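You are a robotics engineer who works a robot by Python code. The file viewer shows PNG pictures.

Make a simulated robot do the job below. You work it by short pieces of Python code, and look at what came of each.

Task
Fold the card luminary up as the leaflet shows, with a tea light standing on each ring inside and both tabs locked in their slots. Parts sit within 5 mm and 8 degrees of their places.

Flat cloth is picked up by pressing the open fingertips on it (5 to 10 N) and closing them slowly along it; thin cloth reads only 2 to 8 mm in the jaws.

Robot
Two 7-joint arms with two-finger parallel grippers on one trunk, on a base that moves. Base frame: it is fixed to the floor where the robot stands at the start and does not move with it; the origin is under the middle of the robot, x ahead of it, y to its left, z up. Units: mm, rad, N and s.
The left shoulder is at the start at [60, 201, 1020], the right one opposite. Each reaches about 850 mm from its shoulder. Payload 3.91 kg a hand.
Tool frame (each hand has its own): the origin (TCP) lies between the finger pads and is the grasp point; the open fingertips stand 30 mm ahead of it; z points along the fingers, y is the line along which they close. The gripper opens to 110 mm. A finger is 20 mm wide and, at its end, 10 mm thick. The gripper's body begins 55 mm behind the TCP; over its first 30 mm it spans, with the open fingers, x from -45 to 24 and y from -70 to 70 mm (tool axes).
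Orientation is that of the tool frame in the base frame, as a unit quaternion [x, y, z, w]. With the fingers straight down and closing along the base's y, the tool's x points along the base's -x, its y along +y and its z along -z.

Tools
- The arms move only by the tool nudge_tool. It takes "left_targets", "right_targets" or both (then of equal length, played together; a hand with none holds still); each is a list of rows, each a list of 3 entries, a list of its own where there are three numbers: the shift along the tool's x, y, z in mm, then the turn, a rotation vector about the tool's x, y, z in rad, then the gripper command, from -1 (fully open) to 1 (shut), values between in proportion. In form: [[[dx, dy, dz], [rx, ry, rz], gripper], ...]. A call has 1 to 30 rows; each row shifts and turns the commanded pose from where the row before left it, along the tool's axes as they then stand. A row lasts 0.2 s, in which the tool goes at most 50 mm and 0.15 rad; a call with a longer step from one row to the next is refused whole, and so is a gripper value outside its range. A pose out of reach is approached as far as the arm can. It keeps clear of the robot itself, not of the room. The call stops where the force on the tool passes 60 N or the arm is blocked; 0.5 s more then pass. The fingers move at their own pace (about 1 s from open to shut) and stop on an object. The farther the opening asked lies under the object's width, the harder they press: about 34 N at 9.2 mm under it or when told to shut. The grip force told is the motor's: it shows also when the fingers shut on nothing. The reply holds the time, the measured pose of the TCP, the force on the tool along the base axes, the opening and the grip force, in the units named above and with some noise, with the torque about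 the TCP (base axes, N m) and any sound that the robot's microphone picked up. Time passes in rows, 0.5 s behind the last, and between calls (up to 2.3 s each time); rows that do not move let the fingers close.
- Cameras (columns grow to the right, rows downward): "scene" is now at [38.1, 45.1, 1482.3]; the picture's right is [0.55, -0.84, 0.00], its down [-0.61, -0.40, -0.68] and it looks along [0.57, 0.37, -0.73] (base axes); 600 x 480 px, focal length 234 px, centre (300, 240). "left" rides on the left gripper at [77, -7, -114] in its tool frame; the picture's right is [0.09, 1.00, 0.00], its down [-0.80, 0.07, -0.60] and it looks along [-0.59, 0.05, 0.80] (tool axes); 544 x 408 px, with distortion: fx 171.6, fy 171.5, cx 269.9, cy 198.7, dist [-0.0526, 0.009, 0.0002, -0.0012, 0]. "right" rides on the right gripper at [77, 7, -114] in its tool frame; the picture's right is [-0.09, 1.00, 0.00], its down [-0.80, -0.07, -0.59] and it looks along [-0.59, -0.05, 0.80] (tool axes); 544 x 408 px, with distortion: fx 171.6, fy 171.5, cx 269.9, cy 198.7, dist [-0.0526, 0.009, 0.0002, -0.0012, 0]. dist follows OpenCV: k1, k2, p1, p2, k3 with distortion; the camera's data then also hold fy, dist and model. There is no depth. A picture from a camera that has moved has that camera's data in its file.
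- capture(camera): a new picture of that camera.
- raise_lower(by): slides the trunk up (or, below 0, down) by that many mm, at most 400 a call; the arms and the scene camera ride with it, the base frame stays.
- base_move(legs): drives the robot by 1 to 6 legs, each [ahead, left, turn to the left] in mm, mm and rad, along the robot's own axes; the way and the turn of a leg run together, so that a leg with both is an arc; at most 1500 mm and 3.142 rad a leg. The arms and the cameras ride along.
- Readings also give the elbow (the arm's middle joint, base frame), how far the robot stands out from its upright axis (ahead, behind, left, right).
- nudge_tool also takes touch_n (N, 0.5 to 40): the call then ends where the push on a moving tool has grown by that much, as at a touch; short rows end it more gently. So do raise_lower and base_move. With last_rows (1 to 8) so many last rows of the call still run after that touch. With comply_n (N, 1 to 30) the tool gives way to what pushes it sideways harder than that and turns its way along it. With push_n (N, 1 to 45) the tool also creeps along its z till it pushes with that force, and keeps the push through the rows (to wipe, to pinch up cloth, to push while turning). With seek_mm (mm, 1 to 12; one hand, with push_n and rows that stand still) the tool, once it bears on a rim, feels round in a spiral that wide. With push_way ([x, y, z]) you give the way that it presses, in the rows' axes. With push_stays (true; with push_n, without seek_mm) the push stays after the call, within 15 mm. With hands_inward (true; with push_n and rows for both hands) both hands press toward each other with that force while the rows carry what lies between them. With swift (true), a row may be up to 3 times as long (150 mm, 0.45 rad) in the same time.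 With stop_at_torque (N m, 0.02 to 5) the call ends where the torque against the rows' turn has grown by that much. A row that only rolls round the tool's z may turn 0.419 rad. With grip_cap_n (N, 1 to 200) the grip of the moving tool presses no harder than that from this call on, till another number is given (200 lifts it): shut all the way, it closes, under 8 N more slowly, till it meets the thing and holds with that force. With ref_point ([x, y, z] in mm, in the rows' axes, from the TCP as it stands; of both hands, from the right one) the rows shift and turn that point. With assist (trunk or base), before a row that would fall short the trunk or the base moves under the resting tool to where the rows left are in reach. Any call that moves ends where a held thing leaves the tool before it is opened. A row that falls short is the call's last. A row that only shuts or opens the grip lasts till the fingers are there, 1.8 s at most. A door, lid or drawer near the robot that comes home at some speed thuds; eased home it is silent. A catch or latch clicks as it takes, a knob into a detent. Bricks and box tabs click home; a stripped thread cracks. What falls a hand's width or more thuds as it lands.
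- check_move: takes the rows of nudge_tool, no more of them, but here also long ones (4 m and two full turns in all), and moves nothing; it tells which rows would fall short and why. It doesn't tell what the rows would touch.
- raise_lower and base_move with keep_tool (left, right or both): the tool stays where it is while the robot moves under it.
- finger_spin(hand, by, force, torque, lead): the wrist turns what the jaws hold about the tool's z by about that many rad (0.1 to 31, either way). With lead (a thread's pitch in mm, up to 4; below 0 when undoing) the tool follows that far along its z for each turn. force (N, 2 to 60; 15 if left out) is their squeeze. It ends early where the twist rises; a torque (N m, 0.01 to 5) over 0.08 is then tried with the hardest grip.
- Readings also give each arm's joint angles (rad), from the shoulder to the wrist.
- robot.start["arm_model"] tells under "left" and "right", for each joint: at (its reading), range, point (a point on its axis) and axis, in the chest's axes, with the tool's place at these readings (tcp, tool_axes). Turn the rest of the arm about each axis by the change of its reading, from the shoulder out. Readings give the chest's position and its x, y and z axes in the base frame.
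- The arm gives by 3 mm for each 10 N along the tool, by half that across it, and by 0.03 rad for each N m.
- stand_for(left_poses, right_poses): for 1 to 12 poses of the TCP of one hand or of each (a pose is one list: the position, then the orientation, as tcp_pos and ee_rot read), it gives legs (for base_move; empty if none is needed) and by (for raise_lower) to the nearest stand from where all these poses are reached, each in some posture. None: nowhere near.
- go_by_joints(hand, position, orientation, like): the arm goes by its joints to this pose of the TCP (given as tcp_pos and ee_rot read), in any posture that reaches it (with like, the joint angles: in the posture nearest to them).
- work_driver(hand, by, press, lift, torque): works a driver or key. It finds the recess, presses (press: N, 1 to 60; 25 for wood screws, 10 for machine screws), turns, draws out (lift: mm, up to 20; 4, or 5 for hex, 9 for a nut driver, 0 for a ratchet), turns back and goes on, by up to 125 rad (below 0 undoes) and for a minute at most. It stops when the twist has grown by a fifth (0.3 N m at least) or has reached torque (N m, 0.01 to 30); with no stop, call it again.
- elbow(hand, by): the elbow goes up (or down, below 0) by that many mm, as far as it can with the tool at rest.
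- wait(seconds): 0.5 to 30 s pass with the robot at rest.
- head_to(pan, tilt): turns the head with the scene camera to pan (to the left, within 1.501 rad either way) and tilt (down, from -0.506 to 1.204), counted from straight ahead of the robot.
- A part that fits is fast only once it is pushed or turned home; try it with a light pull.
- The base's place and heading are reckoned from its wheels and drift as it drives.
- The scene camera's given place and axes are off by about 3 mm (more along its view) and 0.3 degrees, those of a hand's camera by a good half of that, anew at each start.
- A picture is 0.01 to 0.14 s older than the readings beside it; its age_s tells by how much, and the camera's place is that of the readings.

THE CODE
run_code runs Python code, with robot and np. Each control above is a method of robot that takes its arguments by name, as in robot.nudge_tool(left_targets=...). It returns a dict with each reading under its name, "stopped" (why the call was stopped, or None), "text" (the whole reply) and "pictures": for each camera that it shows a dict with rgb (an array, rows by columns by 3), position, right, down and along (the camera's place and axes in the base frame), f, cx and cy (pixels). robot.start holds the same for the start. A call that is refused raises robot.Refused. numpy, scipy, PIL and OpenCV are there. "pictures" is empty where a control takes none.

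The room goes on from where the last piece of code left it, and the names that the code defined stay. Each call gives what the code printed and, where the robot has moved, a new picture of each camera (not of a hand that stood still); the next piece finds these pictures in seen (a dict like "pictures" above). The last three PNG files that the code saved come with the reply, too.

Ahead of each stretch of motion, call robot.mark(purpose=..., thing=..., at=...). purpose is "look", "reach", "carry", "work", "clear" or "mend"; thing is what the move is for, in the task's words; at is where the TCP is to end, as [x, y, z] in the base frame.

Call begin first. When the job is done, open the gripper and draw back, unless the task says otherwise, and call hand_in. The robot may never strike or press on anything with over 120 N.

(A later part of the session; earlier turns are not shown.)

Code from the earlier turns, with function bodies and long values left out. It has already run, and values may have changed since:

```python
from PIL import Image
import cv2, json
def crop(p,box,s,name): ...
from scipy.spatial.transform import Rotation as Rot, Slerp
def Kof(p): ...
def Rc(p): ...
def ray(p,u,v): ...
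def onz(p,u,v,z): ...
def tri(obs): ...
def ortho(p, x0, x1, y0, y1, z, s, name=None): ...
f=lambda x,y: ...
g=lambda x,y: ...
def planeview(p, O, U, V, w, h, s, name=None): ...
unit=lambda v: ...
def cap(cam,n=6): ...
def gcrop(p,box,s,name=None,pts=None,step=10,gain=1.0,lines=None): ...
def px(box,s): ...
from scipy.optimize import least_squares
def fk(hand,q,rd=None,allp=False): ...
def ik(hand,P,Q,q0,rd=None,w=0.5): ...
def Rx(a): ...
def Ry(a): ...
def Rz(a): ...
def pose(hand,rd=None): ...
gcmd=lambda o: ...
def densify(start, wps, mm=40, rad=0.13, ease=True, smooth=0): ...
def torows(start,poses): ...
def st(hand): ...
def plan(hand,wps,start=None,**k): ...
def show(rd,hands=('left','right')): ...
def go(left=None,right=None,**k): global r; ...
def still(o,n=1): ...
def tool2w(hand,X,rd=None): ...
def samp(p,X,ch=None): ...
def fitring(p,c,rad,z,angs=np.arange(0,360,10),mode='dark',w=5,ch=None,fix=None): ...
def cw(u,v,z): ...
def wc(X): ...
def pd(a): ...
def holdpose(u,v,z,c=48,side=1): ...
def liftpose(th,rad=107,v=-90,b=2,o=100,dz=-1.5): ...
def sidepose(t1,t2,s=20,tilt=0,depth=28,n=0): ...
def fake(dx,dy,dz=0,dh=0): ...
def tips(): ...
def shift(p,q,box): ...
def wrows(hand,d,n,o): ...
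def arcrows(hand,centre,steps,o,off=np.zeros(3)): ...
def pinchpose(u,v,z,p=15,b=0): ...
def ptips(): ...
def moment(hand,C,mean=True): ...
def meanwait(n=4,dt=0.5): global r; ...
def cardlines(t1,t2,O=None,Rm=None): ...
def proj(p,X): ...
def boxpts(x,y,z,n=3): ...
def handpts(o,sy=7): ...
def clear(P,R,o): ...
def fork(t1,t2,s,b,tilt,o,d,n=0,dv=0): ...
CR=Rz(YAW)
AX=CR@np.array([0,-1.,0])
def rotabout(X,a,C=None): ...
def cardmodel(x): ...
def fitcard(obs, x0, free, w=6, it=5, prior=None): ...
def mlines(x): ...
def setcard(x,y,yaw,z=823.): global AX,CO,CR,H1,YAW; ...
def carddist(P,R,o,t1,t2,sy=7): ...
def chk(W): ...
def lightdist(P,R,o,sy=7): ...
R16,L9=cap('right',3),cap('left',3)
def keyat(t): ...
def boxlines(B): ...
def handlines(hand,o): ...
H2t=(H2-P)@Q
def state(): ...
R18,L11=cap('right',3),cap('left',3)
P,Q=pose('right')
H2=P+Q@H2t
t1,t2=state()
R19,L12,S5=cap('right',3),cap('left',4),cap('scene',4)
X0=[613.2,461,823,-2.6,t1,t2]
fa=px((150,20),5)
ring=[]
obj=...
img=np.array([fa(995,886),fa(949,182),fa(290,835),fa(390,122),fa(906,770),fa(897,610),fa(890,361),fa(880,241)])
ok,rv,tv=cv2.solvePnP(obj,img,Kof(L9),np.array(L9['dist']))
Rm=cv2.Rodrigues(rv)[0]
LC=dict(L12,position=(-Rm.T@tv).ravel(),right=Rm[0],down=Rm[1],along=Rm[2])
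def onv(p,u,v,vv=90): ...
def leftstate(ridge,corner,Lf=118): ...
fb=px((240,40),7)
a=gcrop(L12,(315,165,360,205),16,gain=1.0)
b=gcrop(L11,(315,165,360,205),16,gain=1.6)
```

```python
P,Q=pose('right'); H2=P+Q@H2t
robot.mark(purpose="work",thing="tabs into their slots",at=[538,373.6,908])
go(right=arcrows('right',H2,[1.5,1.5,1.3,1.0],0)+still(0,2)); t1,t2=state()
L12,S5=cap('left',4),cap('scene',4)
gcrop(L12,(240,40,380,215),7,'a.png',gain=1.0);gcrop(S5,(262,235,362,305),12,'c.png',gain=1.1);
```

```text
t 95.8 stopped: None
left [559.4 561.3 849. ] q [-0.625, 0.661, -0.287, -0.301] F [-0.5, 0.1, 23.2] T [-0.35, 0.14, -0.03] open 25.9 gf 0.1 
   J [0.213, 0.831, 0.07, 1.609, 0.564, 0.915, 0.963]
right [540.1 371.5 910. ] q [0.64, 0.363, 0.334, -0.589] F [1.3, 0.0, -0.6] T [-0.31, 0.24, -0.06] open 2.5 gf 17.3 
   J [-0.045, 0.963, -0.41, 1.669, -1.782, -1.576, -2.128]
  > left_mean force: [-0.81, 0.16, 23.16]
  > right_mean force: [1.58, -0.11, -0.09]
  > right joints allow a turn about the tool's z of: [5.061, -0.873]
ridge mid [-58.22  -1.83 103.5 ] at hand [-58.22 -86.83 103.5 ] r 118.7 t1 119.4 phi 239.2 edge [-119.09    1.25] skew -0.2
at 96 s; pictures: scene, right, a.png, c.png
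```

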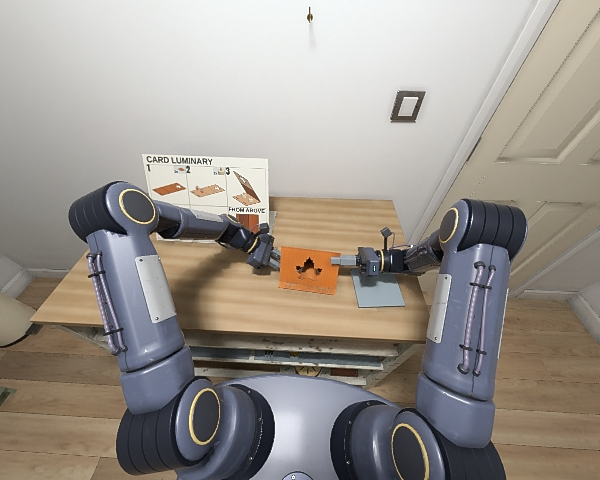

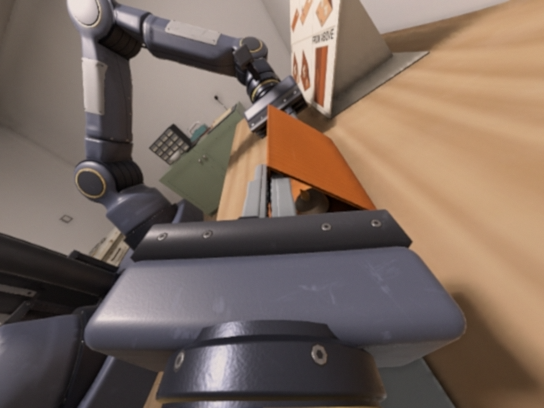

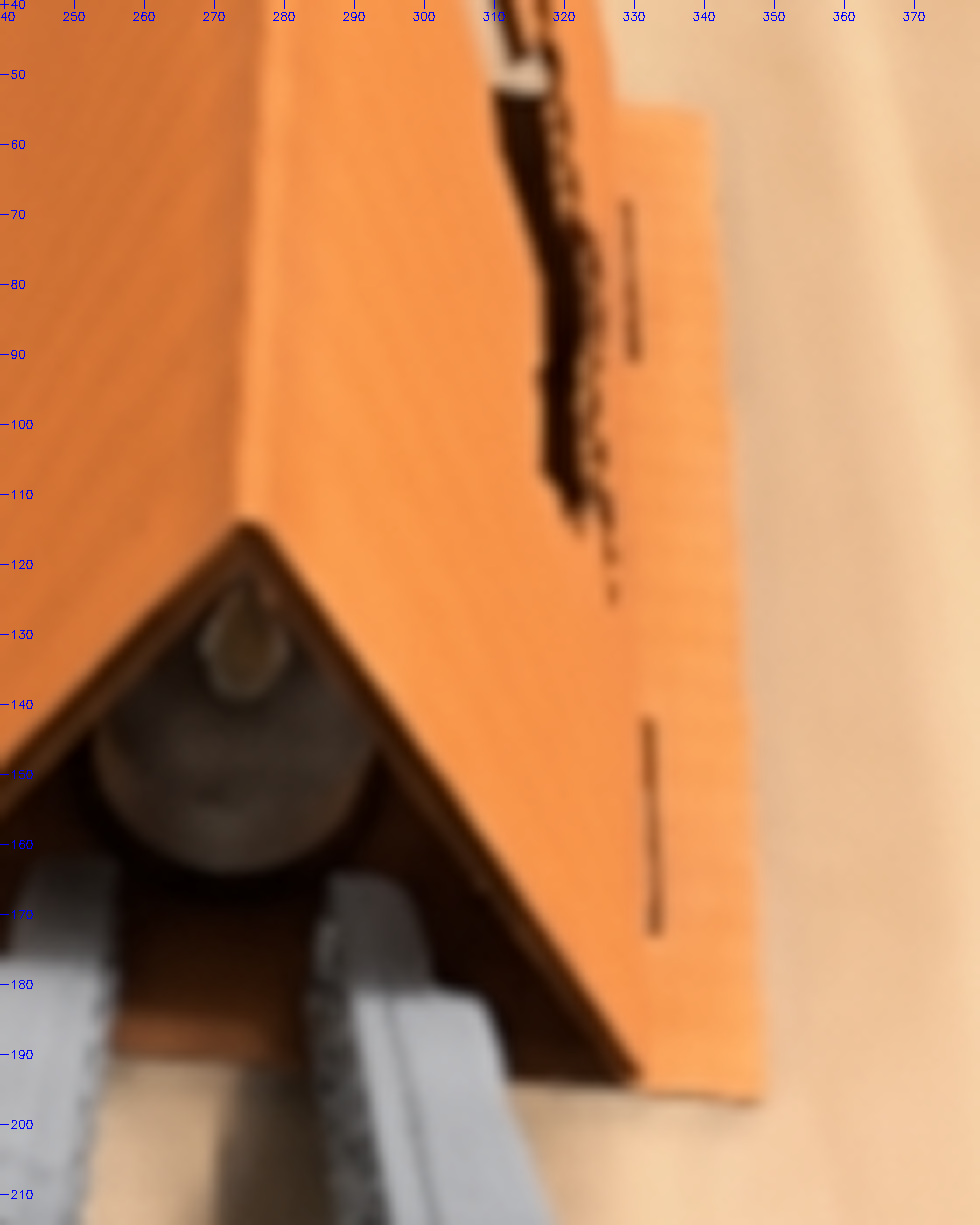

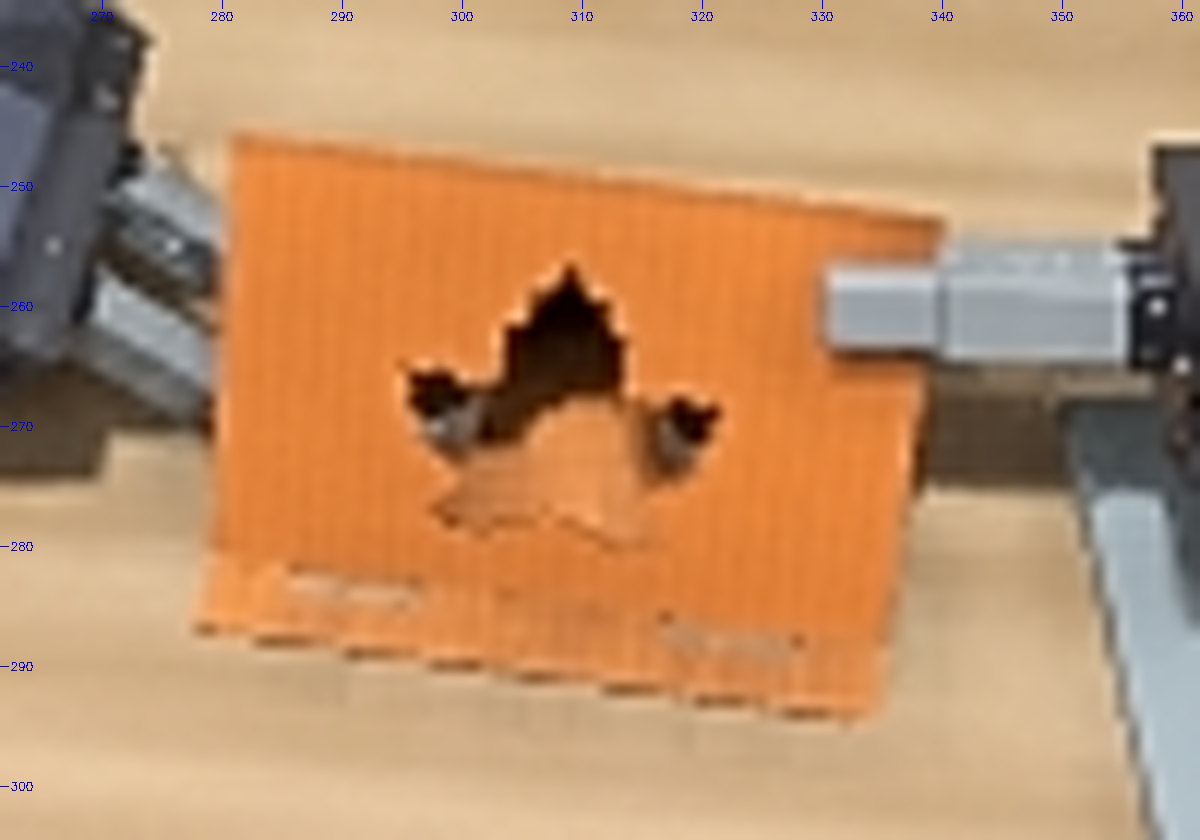

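```python
print(onv(LC,*fb(248,535)),onv(LC,*fb(634,1078)))
leftstate(fb(248,535),fb(634,1078))
a=gcrop(L12,(305,130,360,205),13,gain=1.0);b=gcrop(dict(L12,rgb=(np.asarray(L12['rgb'])-[200,120,50])*4),(305,130,360,205),13,gain=1);Image.fromarray(np.hstack([a,b])).save('a.png')
a=gcrop(L12,(305,45,360,110),13,gain=1.0);b=gcrop(dict(L12,rgb=(np.asarray(L12['rgb'])-[200,120,50])*4),(305,45,360,110),13,gain=1);Image.fromarray(np.hstack([a,b])).save('b.png')
```

```text
[-55.01  90.   107.87] [-117.8    90.      4.43]
t1,t2 [117.38 120.78] res [-0.07  0.85 -0.   -0.05] edge [-117.44    5.3 ] tab [-119.02    2.76]
at 96 s; pictures: a.png, b.png
```

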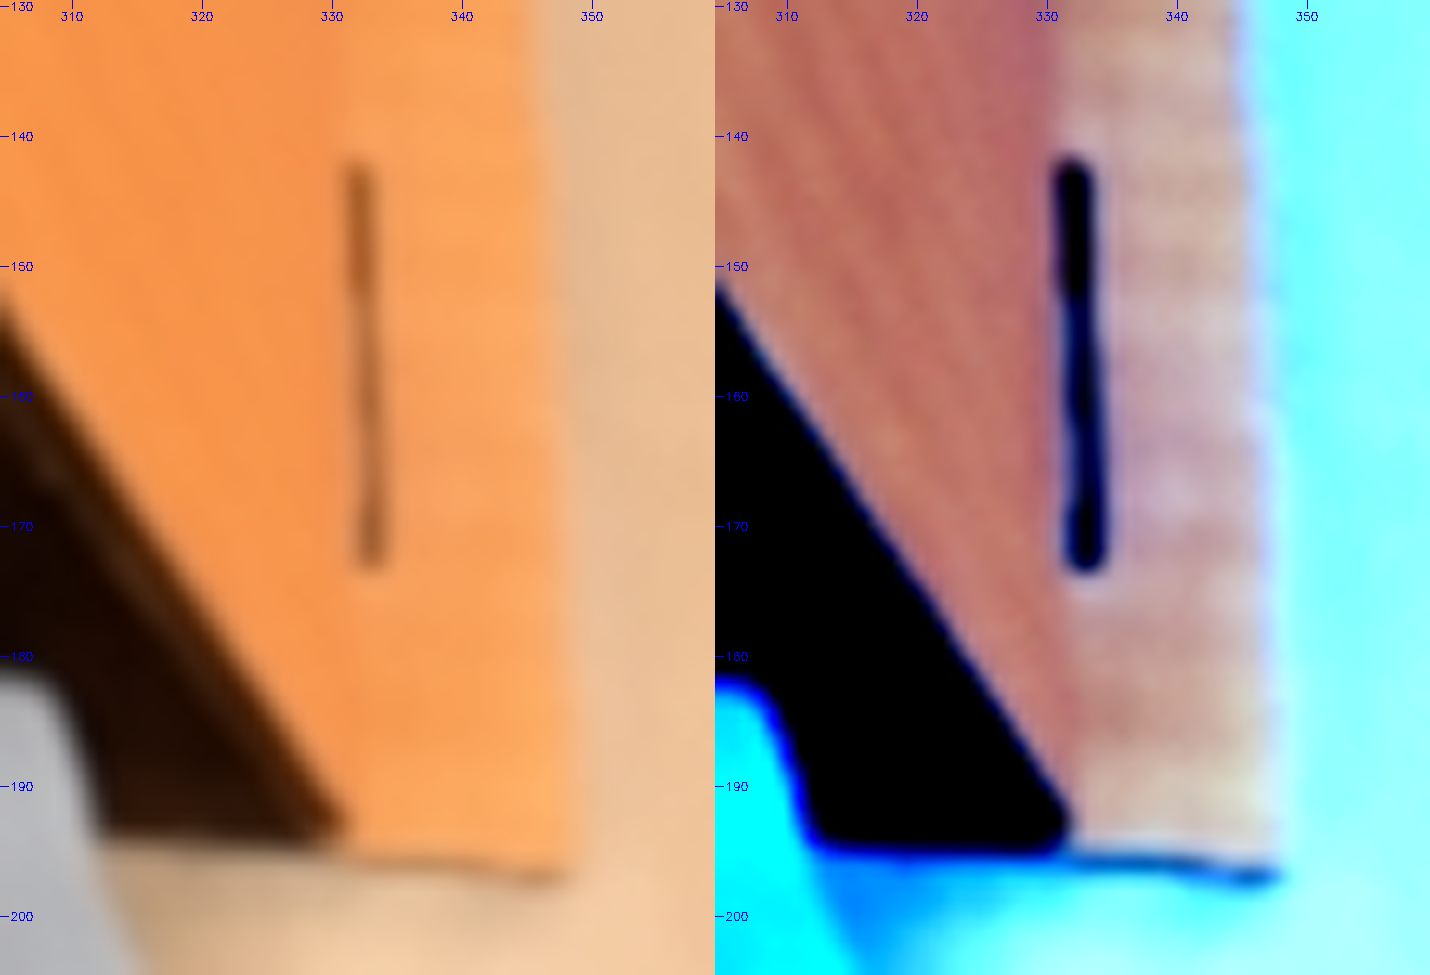

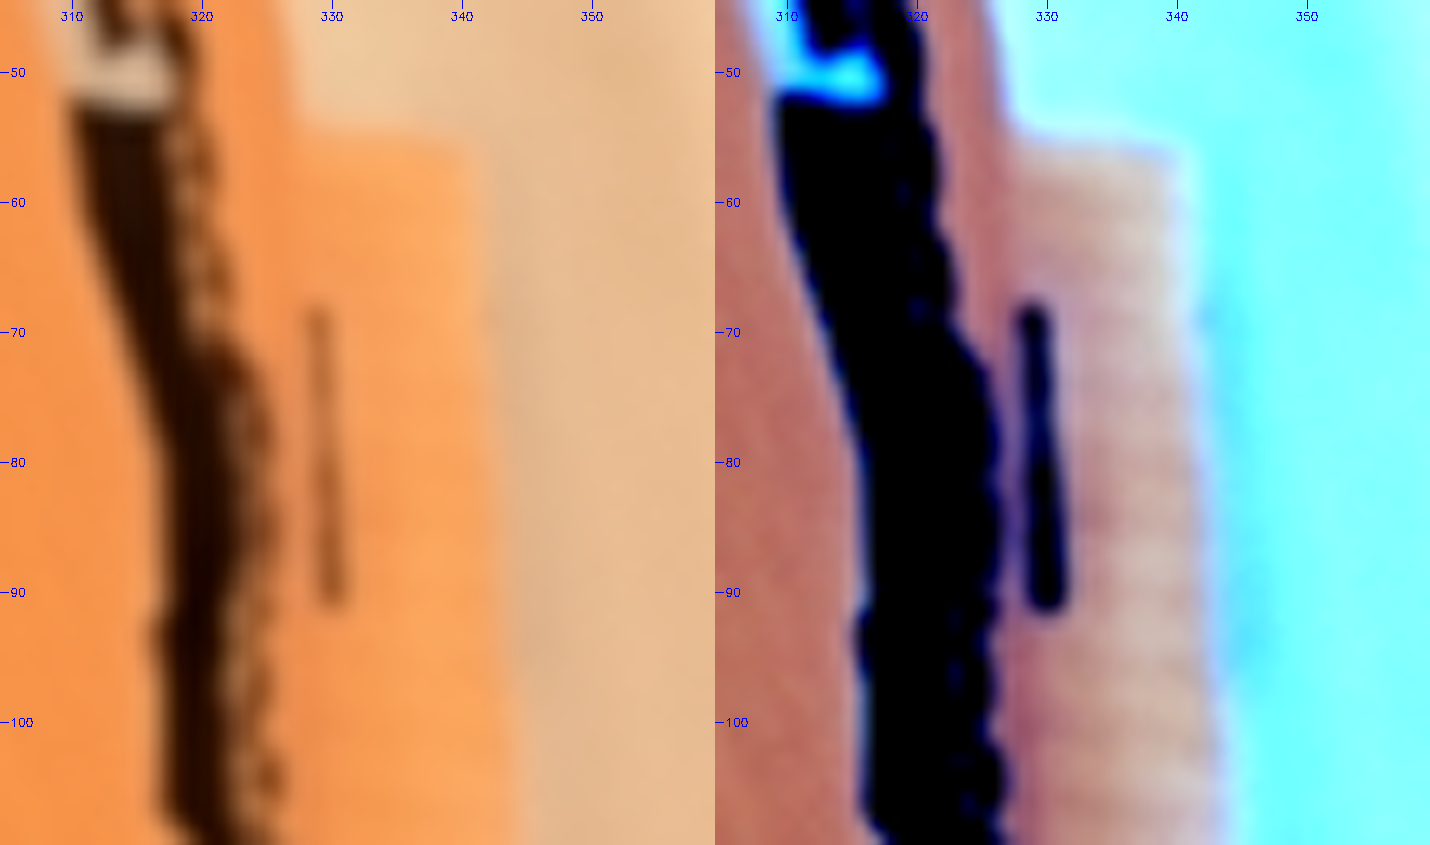

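```python
def foldstep(P,Q,d1,dphi):
    H=P+Q@H2t; Hn=rotabout(H,d1); M=Rot.from_rotvec(AX*np.radians(dphi)).as_matrix()
    return Hn+M@(P-H),M@Q
P,Q=pose('right')
W=[(*foldstep(P,Q,2.6*f_,1.7*f_),0) for f_ in np.linspace(0,1,6)[1:]]
dn=CR@pd(245)
W+=[(W[-1][0]+dn*k,W[-1][1],0) for k in (0.8,1.6)]
go(right=torows((P,Q),W)+still(0,2),touch_n=9); t1,t2=state()
L12,S5=cap('left',4),cap('scene',4)
gcrop(L12,(240,40,380,215),7,'a.png',gain=1.0);gcrop(S5,(262,235,362,305),12,'c.png',gain=1.1);
```

```text
t 97.8 stopped: None
left [559.3 561.3 849. ] q [-0.625, 0.662, -0.285, -0.299] F [0.2, 0.7, 22.7] T [-0.36, 0.07, -0.01] open 25.9 gf 0.5 
   J [0.213, 0.831, 0.07, 1.609, 0.564, 0.915, 0.963]
right [536.6 371.3 906.5] q [0.635, 0.368, 0.341, -0.587] F [0.5, -3.1, -0.2] T [-0.1, 0.19, -0.28] open 2.6 gf 17.8 
   J [-0.038, 0.969, -0.407, 1.679, -1.782, -1.576, -2.164]
  > left_mean force: [-0.51, 0.08, 23.04]
  > right_mean force: [1.07, -2.22, 0.28]
  > right joints allow a turn about the tool's z of: [5.061, -0.873]
  > heard: click, click
ridge mid [-62.07  -2.29 100.75] at hand [-62.07 -87.29 100.75] r 118.3 t1 121.6 phi 240.3 edge [-120.95   -2.67] skew -0.01
at 98 s; pictures: scene, right, a.png, c.png
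```

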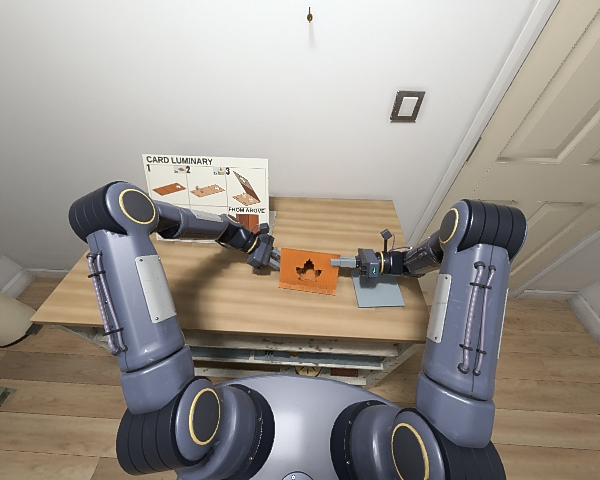

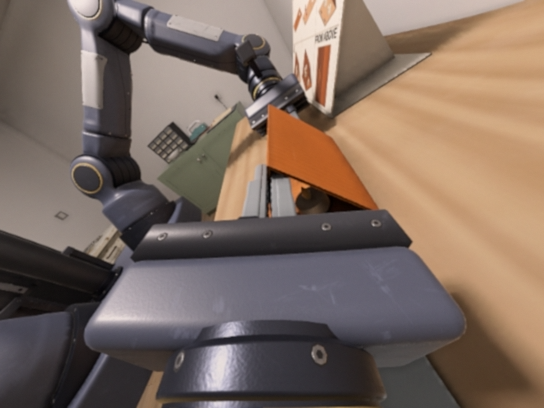

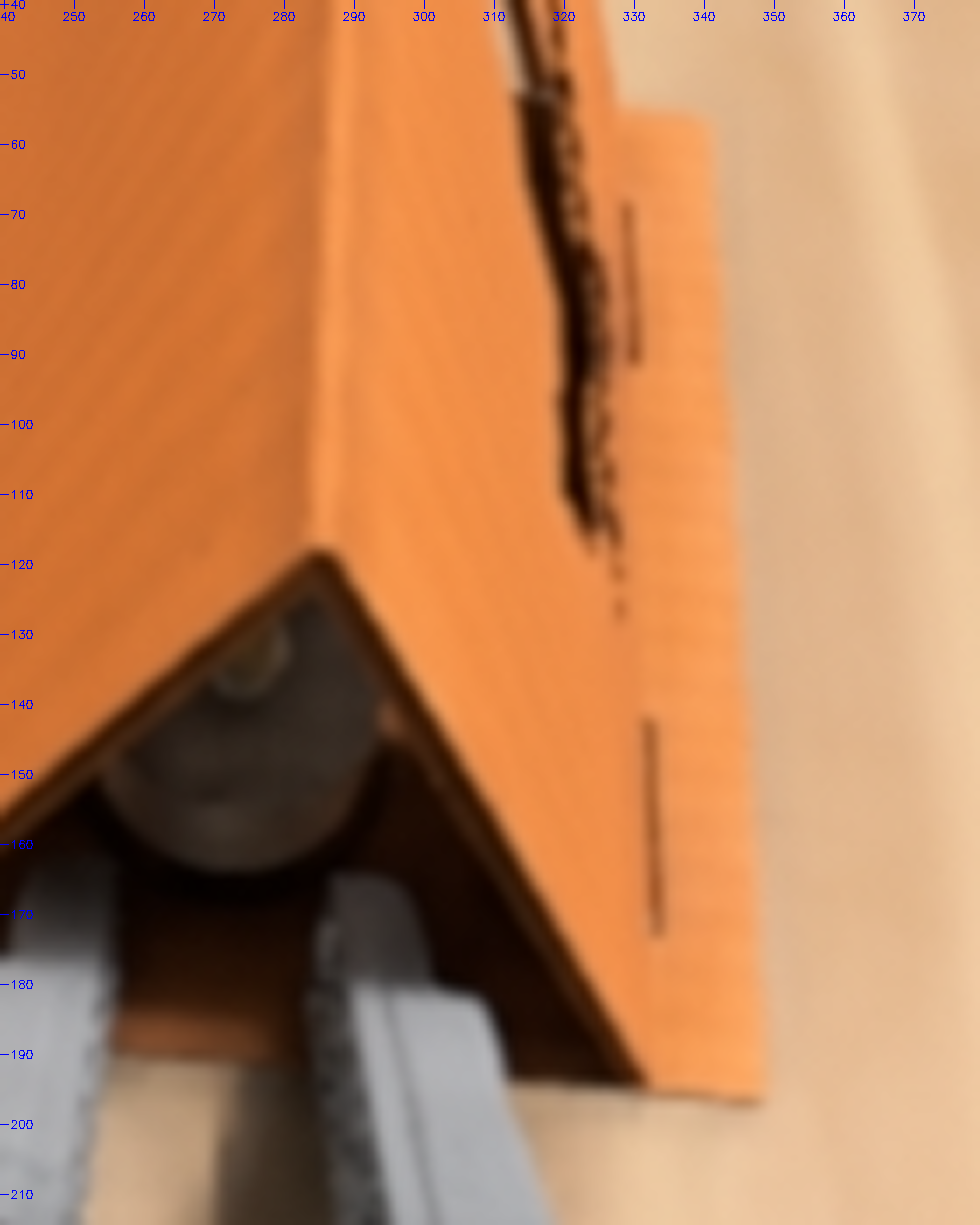

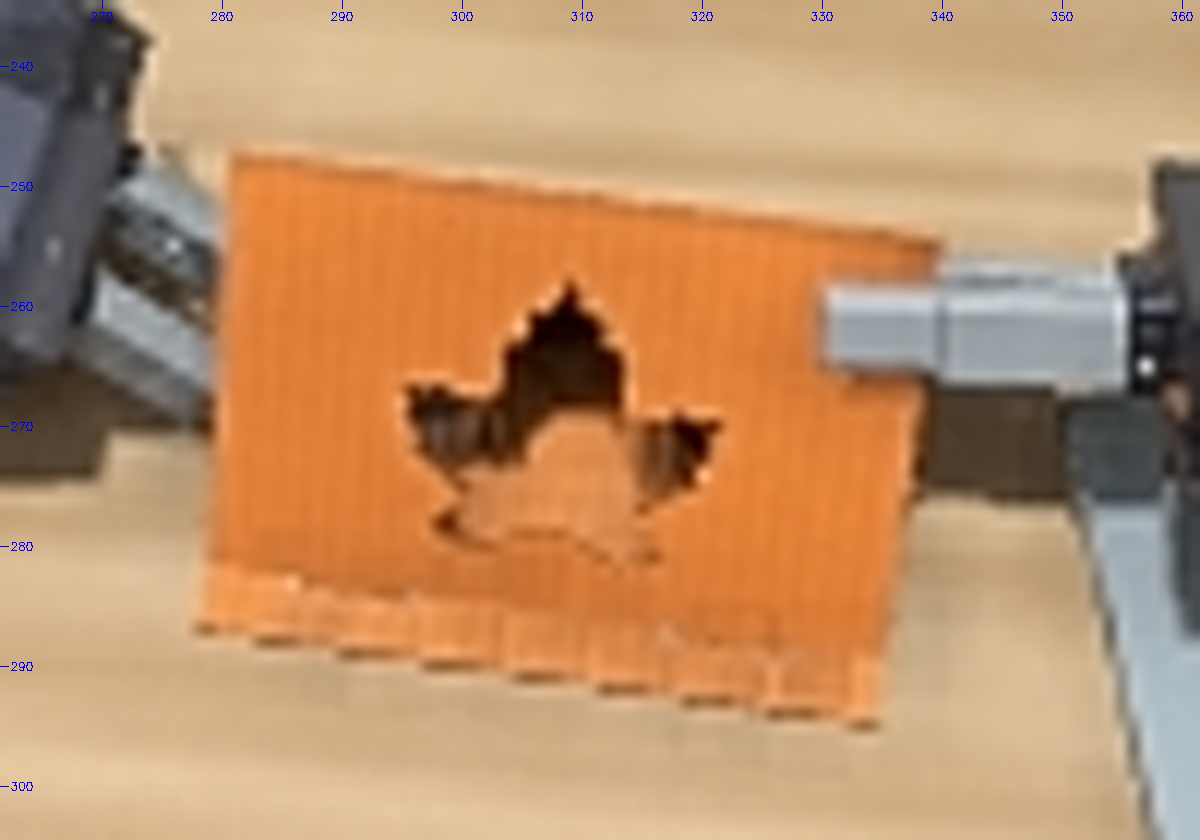

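```python
leftstate(fb(322,562),fb(641,1083))
R20=cap('right',4); Pt,Qt=pose('right')
for uv in ((306,161),(317,161),(323.5,175),(331,175.5),(352,211),(232.5,167),(222,168),(216,182.5),(208,185),(191,218)):
    o,d=ray(R20,*uv); o=(o-Pt)@Qt; d=d@Qt; X=o+d*(10-o[0])/d[0]; print(uv,X,'beyond pad',round(abs(X[1])-33,1))
# finger corners in the front panel's frame (s from ridge, v, n inward)
C=wc(Pt+Qt@H2t); Mf=Ry(-240.3)
for X in ([10,1,30],[10,11,30],[10,11,7],[10,17,7],[10,17,-10]):
    Y=(wc(tool2w('right',X))[0]-[C[0],0,C[2]])@Mf; print(X,Y,'room',(Y[0]*np.tan(np.radians(60))-Y[2]).round(1))
gcrop(R20,(225,140,345,225),12,'b.png',gain=1.7);
```

```text
t1,t2 [119.68 119.5 ] res [-0.1   1.03  0.    0.  ] edge [-119.87    1.91] tab [-121.4    -0.67]
(306, 161) [10.   34.06 32.03] beyond pad 1.1
(317, 161) [10.   43.72 30.3 ] beyond pad 10.7
(323.5, 175) [10.   42.95  4.15] beyond pad 10.0
(331, 175.5) [10.   48.36  2.54] beyond pad 15.4
(352, 211) [ 10.    48.44 -39.63] beyond pad 15.4
(232.5, 167) [ 10.   -34.11  31.78] beyond pad 1.1
(222, 168) [ 10.   -44.09  31.55] beyond pad 11.1
(216, 182.5) [ 10.   -43.03   5.22] beyond pad 10.0
(208, 185) [ 10.   -48.85   2.24] beyond pad 15.8
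(191, 218) [ 10.   -48.33 -36.39] beyond pad 15.3
[10, 1, 30] [ 12.85 -62.31   0.52] room 21.7
[10, 11, 30] [ 12.84 -62.31  10.52] room 11.7
[10, 11, 7] [ 10.78 -85.22  10.52] room 8.2
[10, 17, 7] [ 10.78 -85.22  16.52] room 2.1
[10, 17, -10] [   9.25 -102.15   16.52] room -0.5
at 98 s; pictures: b.png
```

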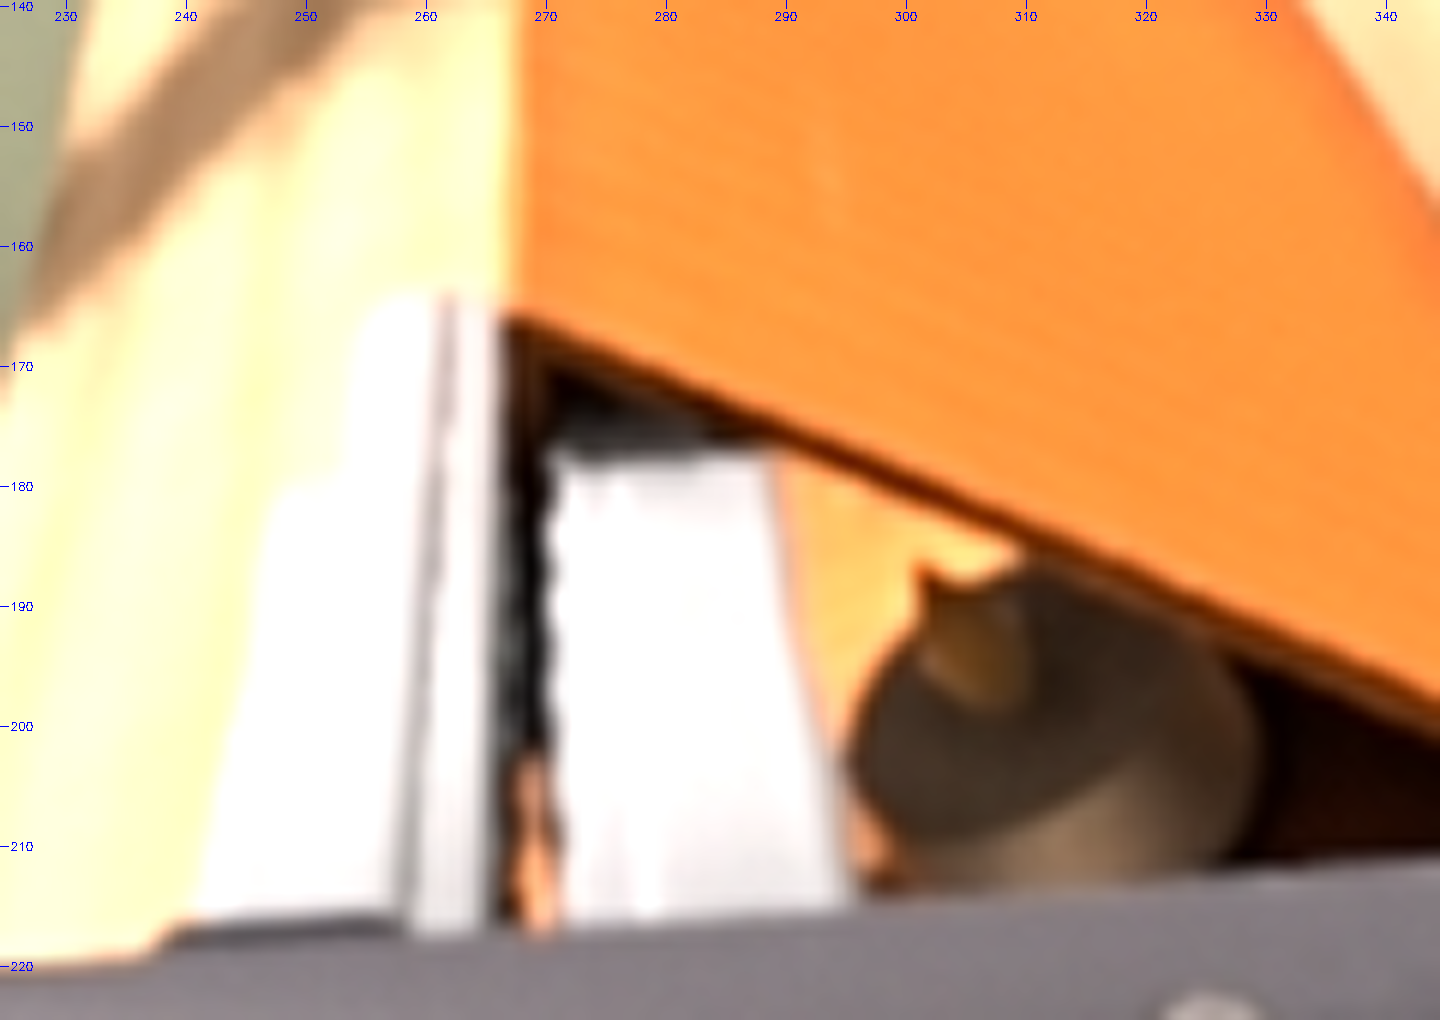

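```python
robot.mark(purpose="clear",thing="card luminary",at=[530,300,930])
go(right=still(0,2),grip_cap_n=2); state()
L13=cap('left',3); print(shift(L12,L13,(270,105,305,140)),shift(L12,L13,(318,135,355,203)))
```

```text
t 98.8 stopped: None
left [559.3 561.2 849. ] q [-0.625, 0.662, -0.285, -0.299] F [-0.9, 0.5, 22.1] T [-0.37, 0.11, -0.03] open 25.9 gf 0.3 
   J [0.213, 0.831, 0.07, 1.609, 0.564, 0.915, 0.963]
right [534.5 372.1 907.7] q [0.632, 0.372, 0.346, -0.585] F [2.0, -1.7, 1.6] T [-0.03, 0.13, -0.06] open 3.4 gf 4.6 
   J [-0.038, 0.967, -0.405, 1.684, -1.78, -1.573, -2.182]
  > left_mean force: [-0.24, -0.25, 22.71]
  > right_mean force: [1.9, -1.69, 1.58]
  > right joints allow a turn about the tool's z of: [5.061, -0.873]
ridge mid [-64.46  -1.63 102.33] at hand [-64.46 -86.63 102.33] r 120.9 t1 122.2 phi 241.2 edge [-121.84   -1.93] skew 0.07
(array([0.4 , 0.08]), 0.999) (array([0.09, 0.06]), 0.999)
at 99 s; pictures: scene
```

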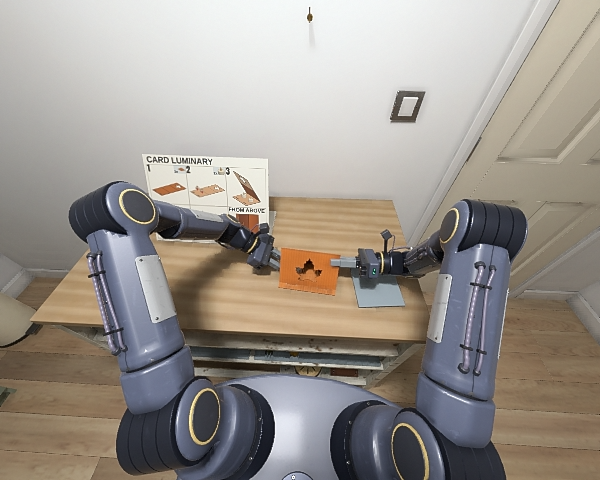

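```python
ds=CR@pd(240.5)
go(right=wrows('right',ds*2.2+AX*1,1,0)+wrows('right',ds*2.2+AX*2,1,13)+still(13,2),grip_cap_n=8); state()
L13,R21=cap('left',3),cap('right',3); print(shift(L12,L13,(270,105,305,140)),shift(L12,L13,(318,135,355,203)),shift(L12,L13,(318,48,355,100)))
gcrop(R21,(225,140,345,225),9,'b.png',gain=1.3);gcrop(L13,(240,40,380,215),5,'a.png',gain=1.0);
```

```text
t 99.9 stopped: None
left [559.4 561.4 848.9] q [-0.625, 0.662, -0.285, -0.299] F [0.4, 0.8, 23.4] T [-0.37, 0.13, 0.0] open 25.9 gf 0.0 
   J [0.213, 0.831, 0.07, 1.609, 0.564, 0.915, 0.963]
right [533.  369.4 903.2] q [0.632, 0.373, 0.345, -0.585] F [0.3, 0.1, 0.1] T [-0.02, -0.02, -0.01] open 13.4 gf 0.0 
   J [-0.028, 0.974, -0.405, 1.688, -1.787, -1.578, -2.196]
  > left_mean force: [0.18, -0.06, 22.61]
  > right_mean force: [0.27, -0.02, 0.32]
  > right joints allow a turn about the tool's z of: [5.061, -0.873]
ridge mid [-66.06  -4.35  97.7 ] at hand [-66.06 -89.35  97.7 ] r 117.9 t1 124.1 phi 241.2 edge [-123.44   -6.56] skew 0.15
(array([1.86, 0.54]), 0.998) (array([ 0.02, -0.07]), 0.997) (array([0.53, 0.42]), 0.996)
at 100 s; pictures: scene, right, b.png, a.png
```

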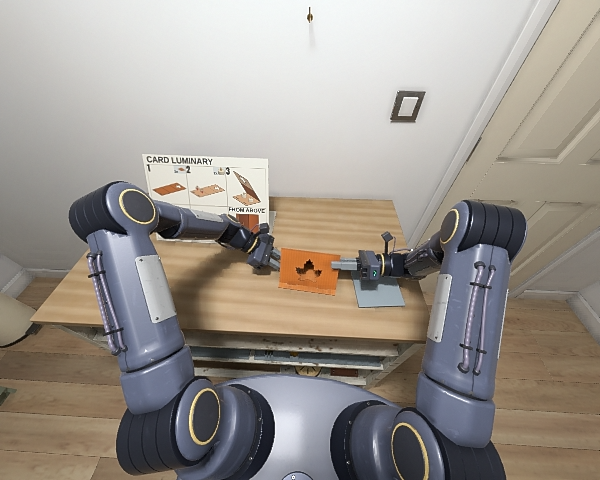

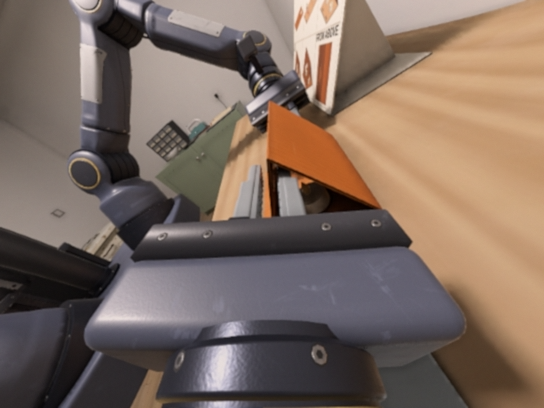

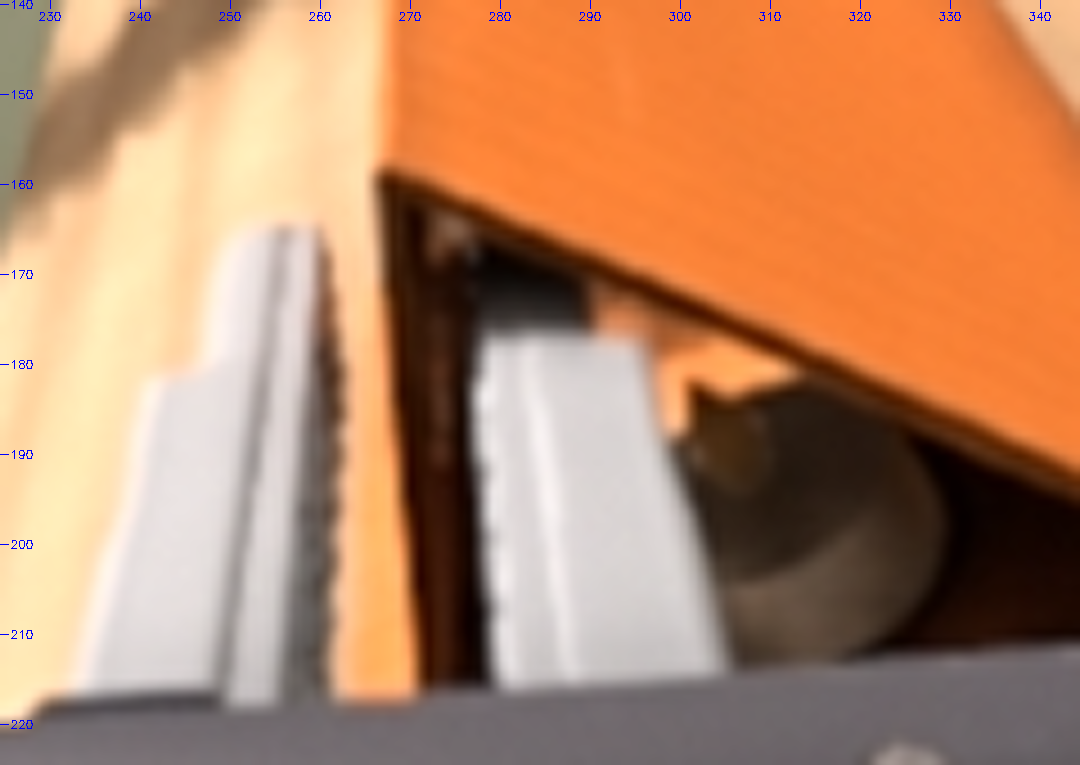

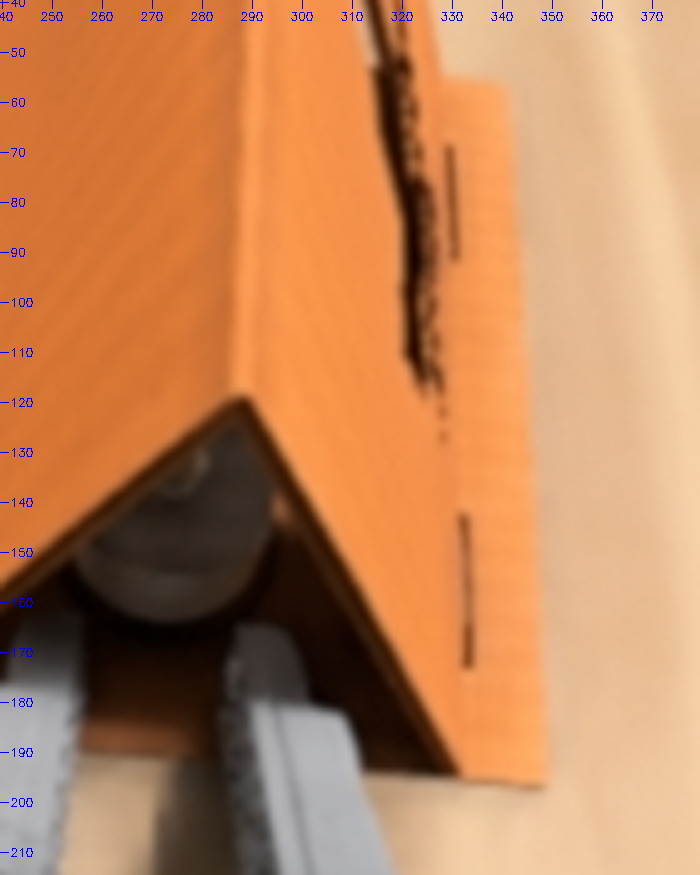

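```python
P,Q=pose('right');Pl,Ql=pose('left')
Z=np.array([0,0,1.]);U=CR[:,0]
Wr=[(P+AX*a+Z*b-U*c,Q,o) for a,b,c,o in ((6,0,0,13),(18,0,0,13),(34,0,0,13),(52,3,0,13),(72,9,0,40),(92,17,0,75),(110,26,0,110),(124,34,0,110),(130,38,0,110))]
Wl=[(Pl-AX*a+Z*b-U*c,Ql,o) for a,b,c,o in ((0,5,0,26),(0,10,0,26),(5,12,0,26),(17,19,0,26),(34,30,0,26),(54,47,6,50),(72,68,16,90),(86,88,26,110),(92,98,32,110))]
rr,ll=torows((P,Q),Wr),torows((Pl,Ql),Wl)
print(robot.check_move(left_targets=ll,right_targets=rr)['text'])
robot.mark(purpose="clear",thing="card luminary",at=Wr[-1][0].tolist())
go(left=ll,right=rr,grip_cap_n=200)
L14,R22,S6=cap('left',5),cap('right',5),cap('scene',5)
gcrop(R22,(230,100,380,225),8,'b.png',gain=1.5);gcrop(L14,(180,0,360,150),7,'a.png',gain=1.2);gcrop(S6,(262,235,412,315),9,'c.png',gain=1.1);
```

```text
every row is in reach
t 102.3 stopped: None
left [530.8 653.  938.9] q [-0.63, 0.662, -0.28, -0.294] F [0.1, -0.2, 0.6] T [-0.02, 0.0, -0.03] open 109.9 gf 0.1 
   J [0.298, 0.553, 0.007, 1.627, 0.487, 1.189, 1.0]
right [527.3 239.2 943.4] q [0.632, 0.374, 0.343, -0.586] F [0.1, 0.0, 0.0] T [0.02, 0.01, -0.04] open 110.1 gf 0.1 
   J [0.216, 0.841, -0.419, 1.555, -2.018, -1.777, -2.08]
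  > left joints allow a turn about the tool's z of: [5.236, -2.269]
  > right joints allow a turn about the tool's z of: [5.061, -1.047]
at 102 s; pictures: scene, right, left, b.png, a.png, c.png
```

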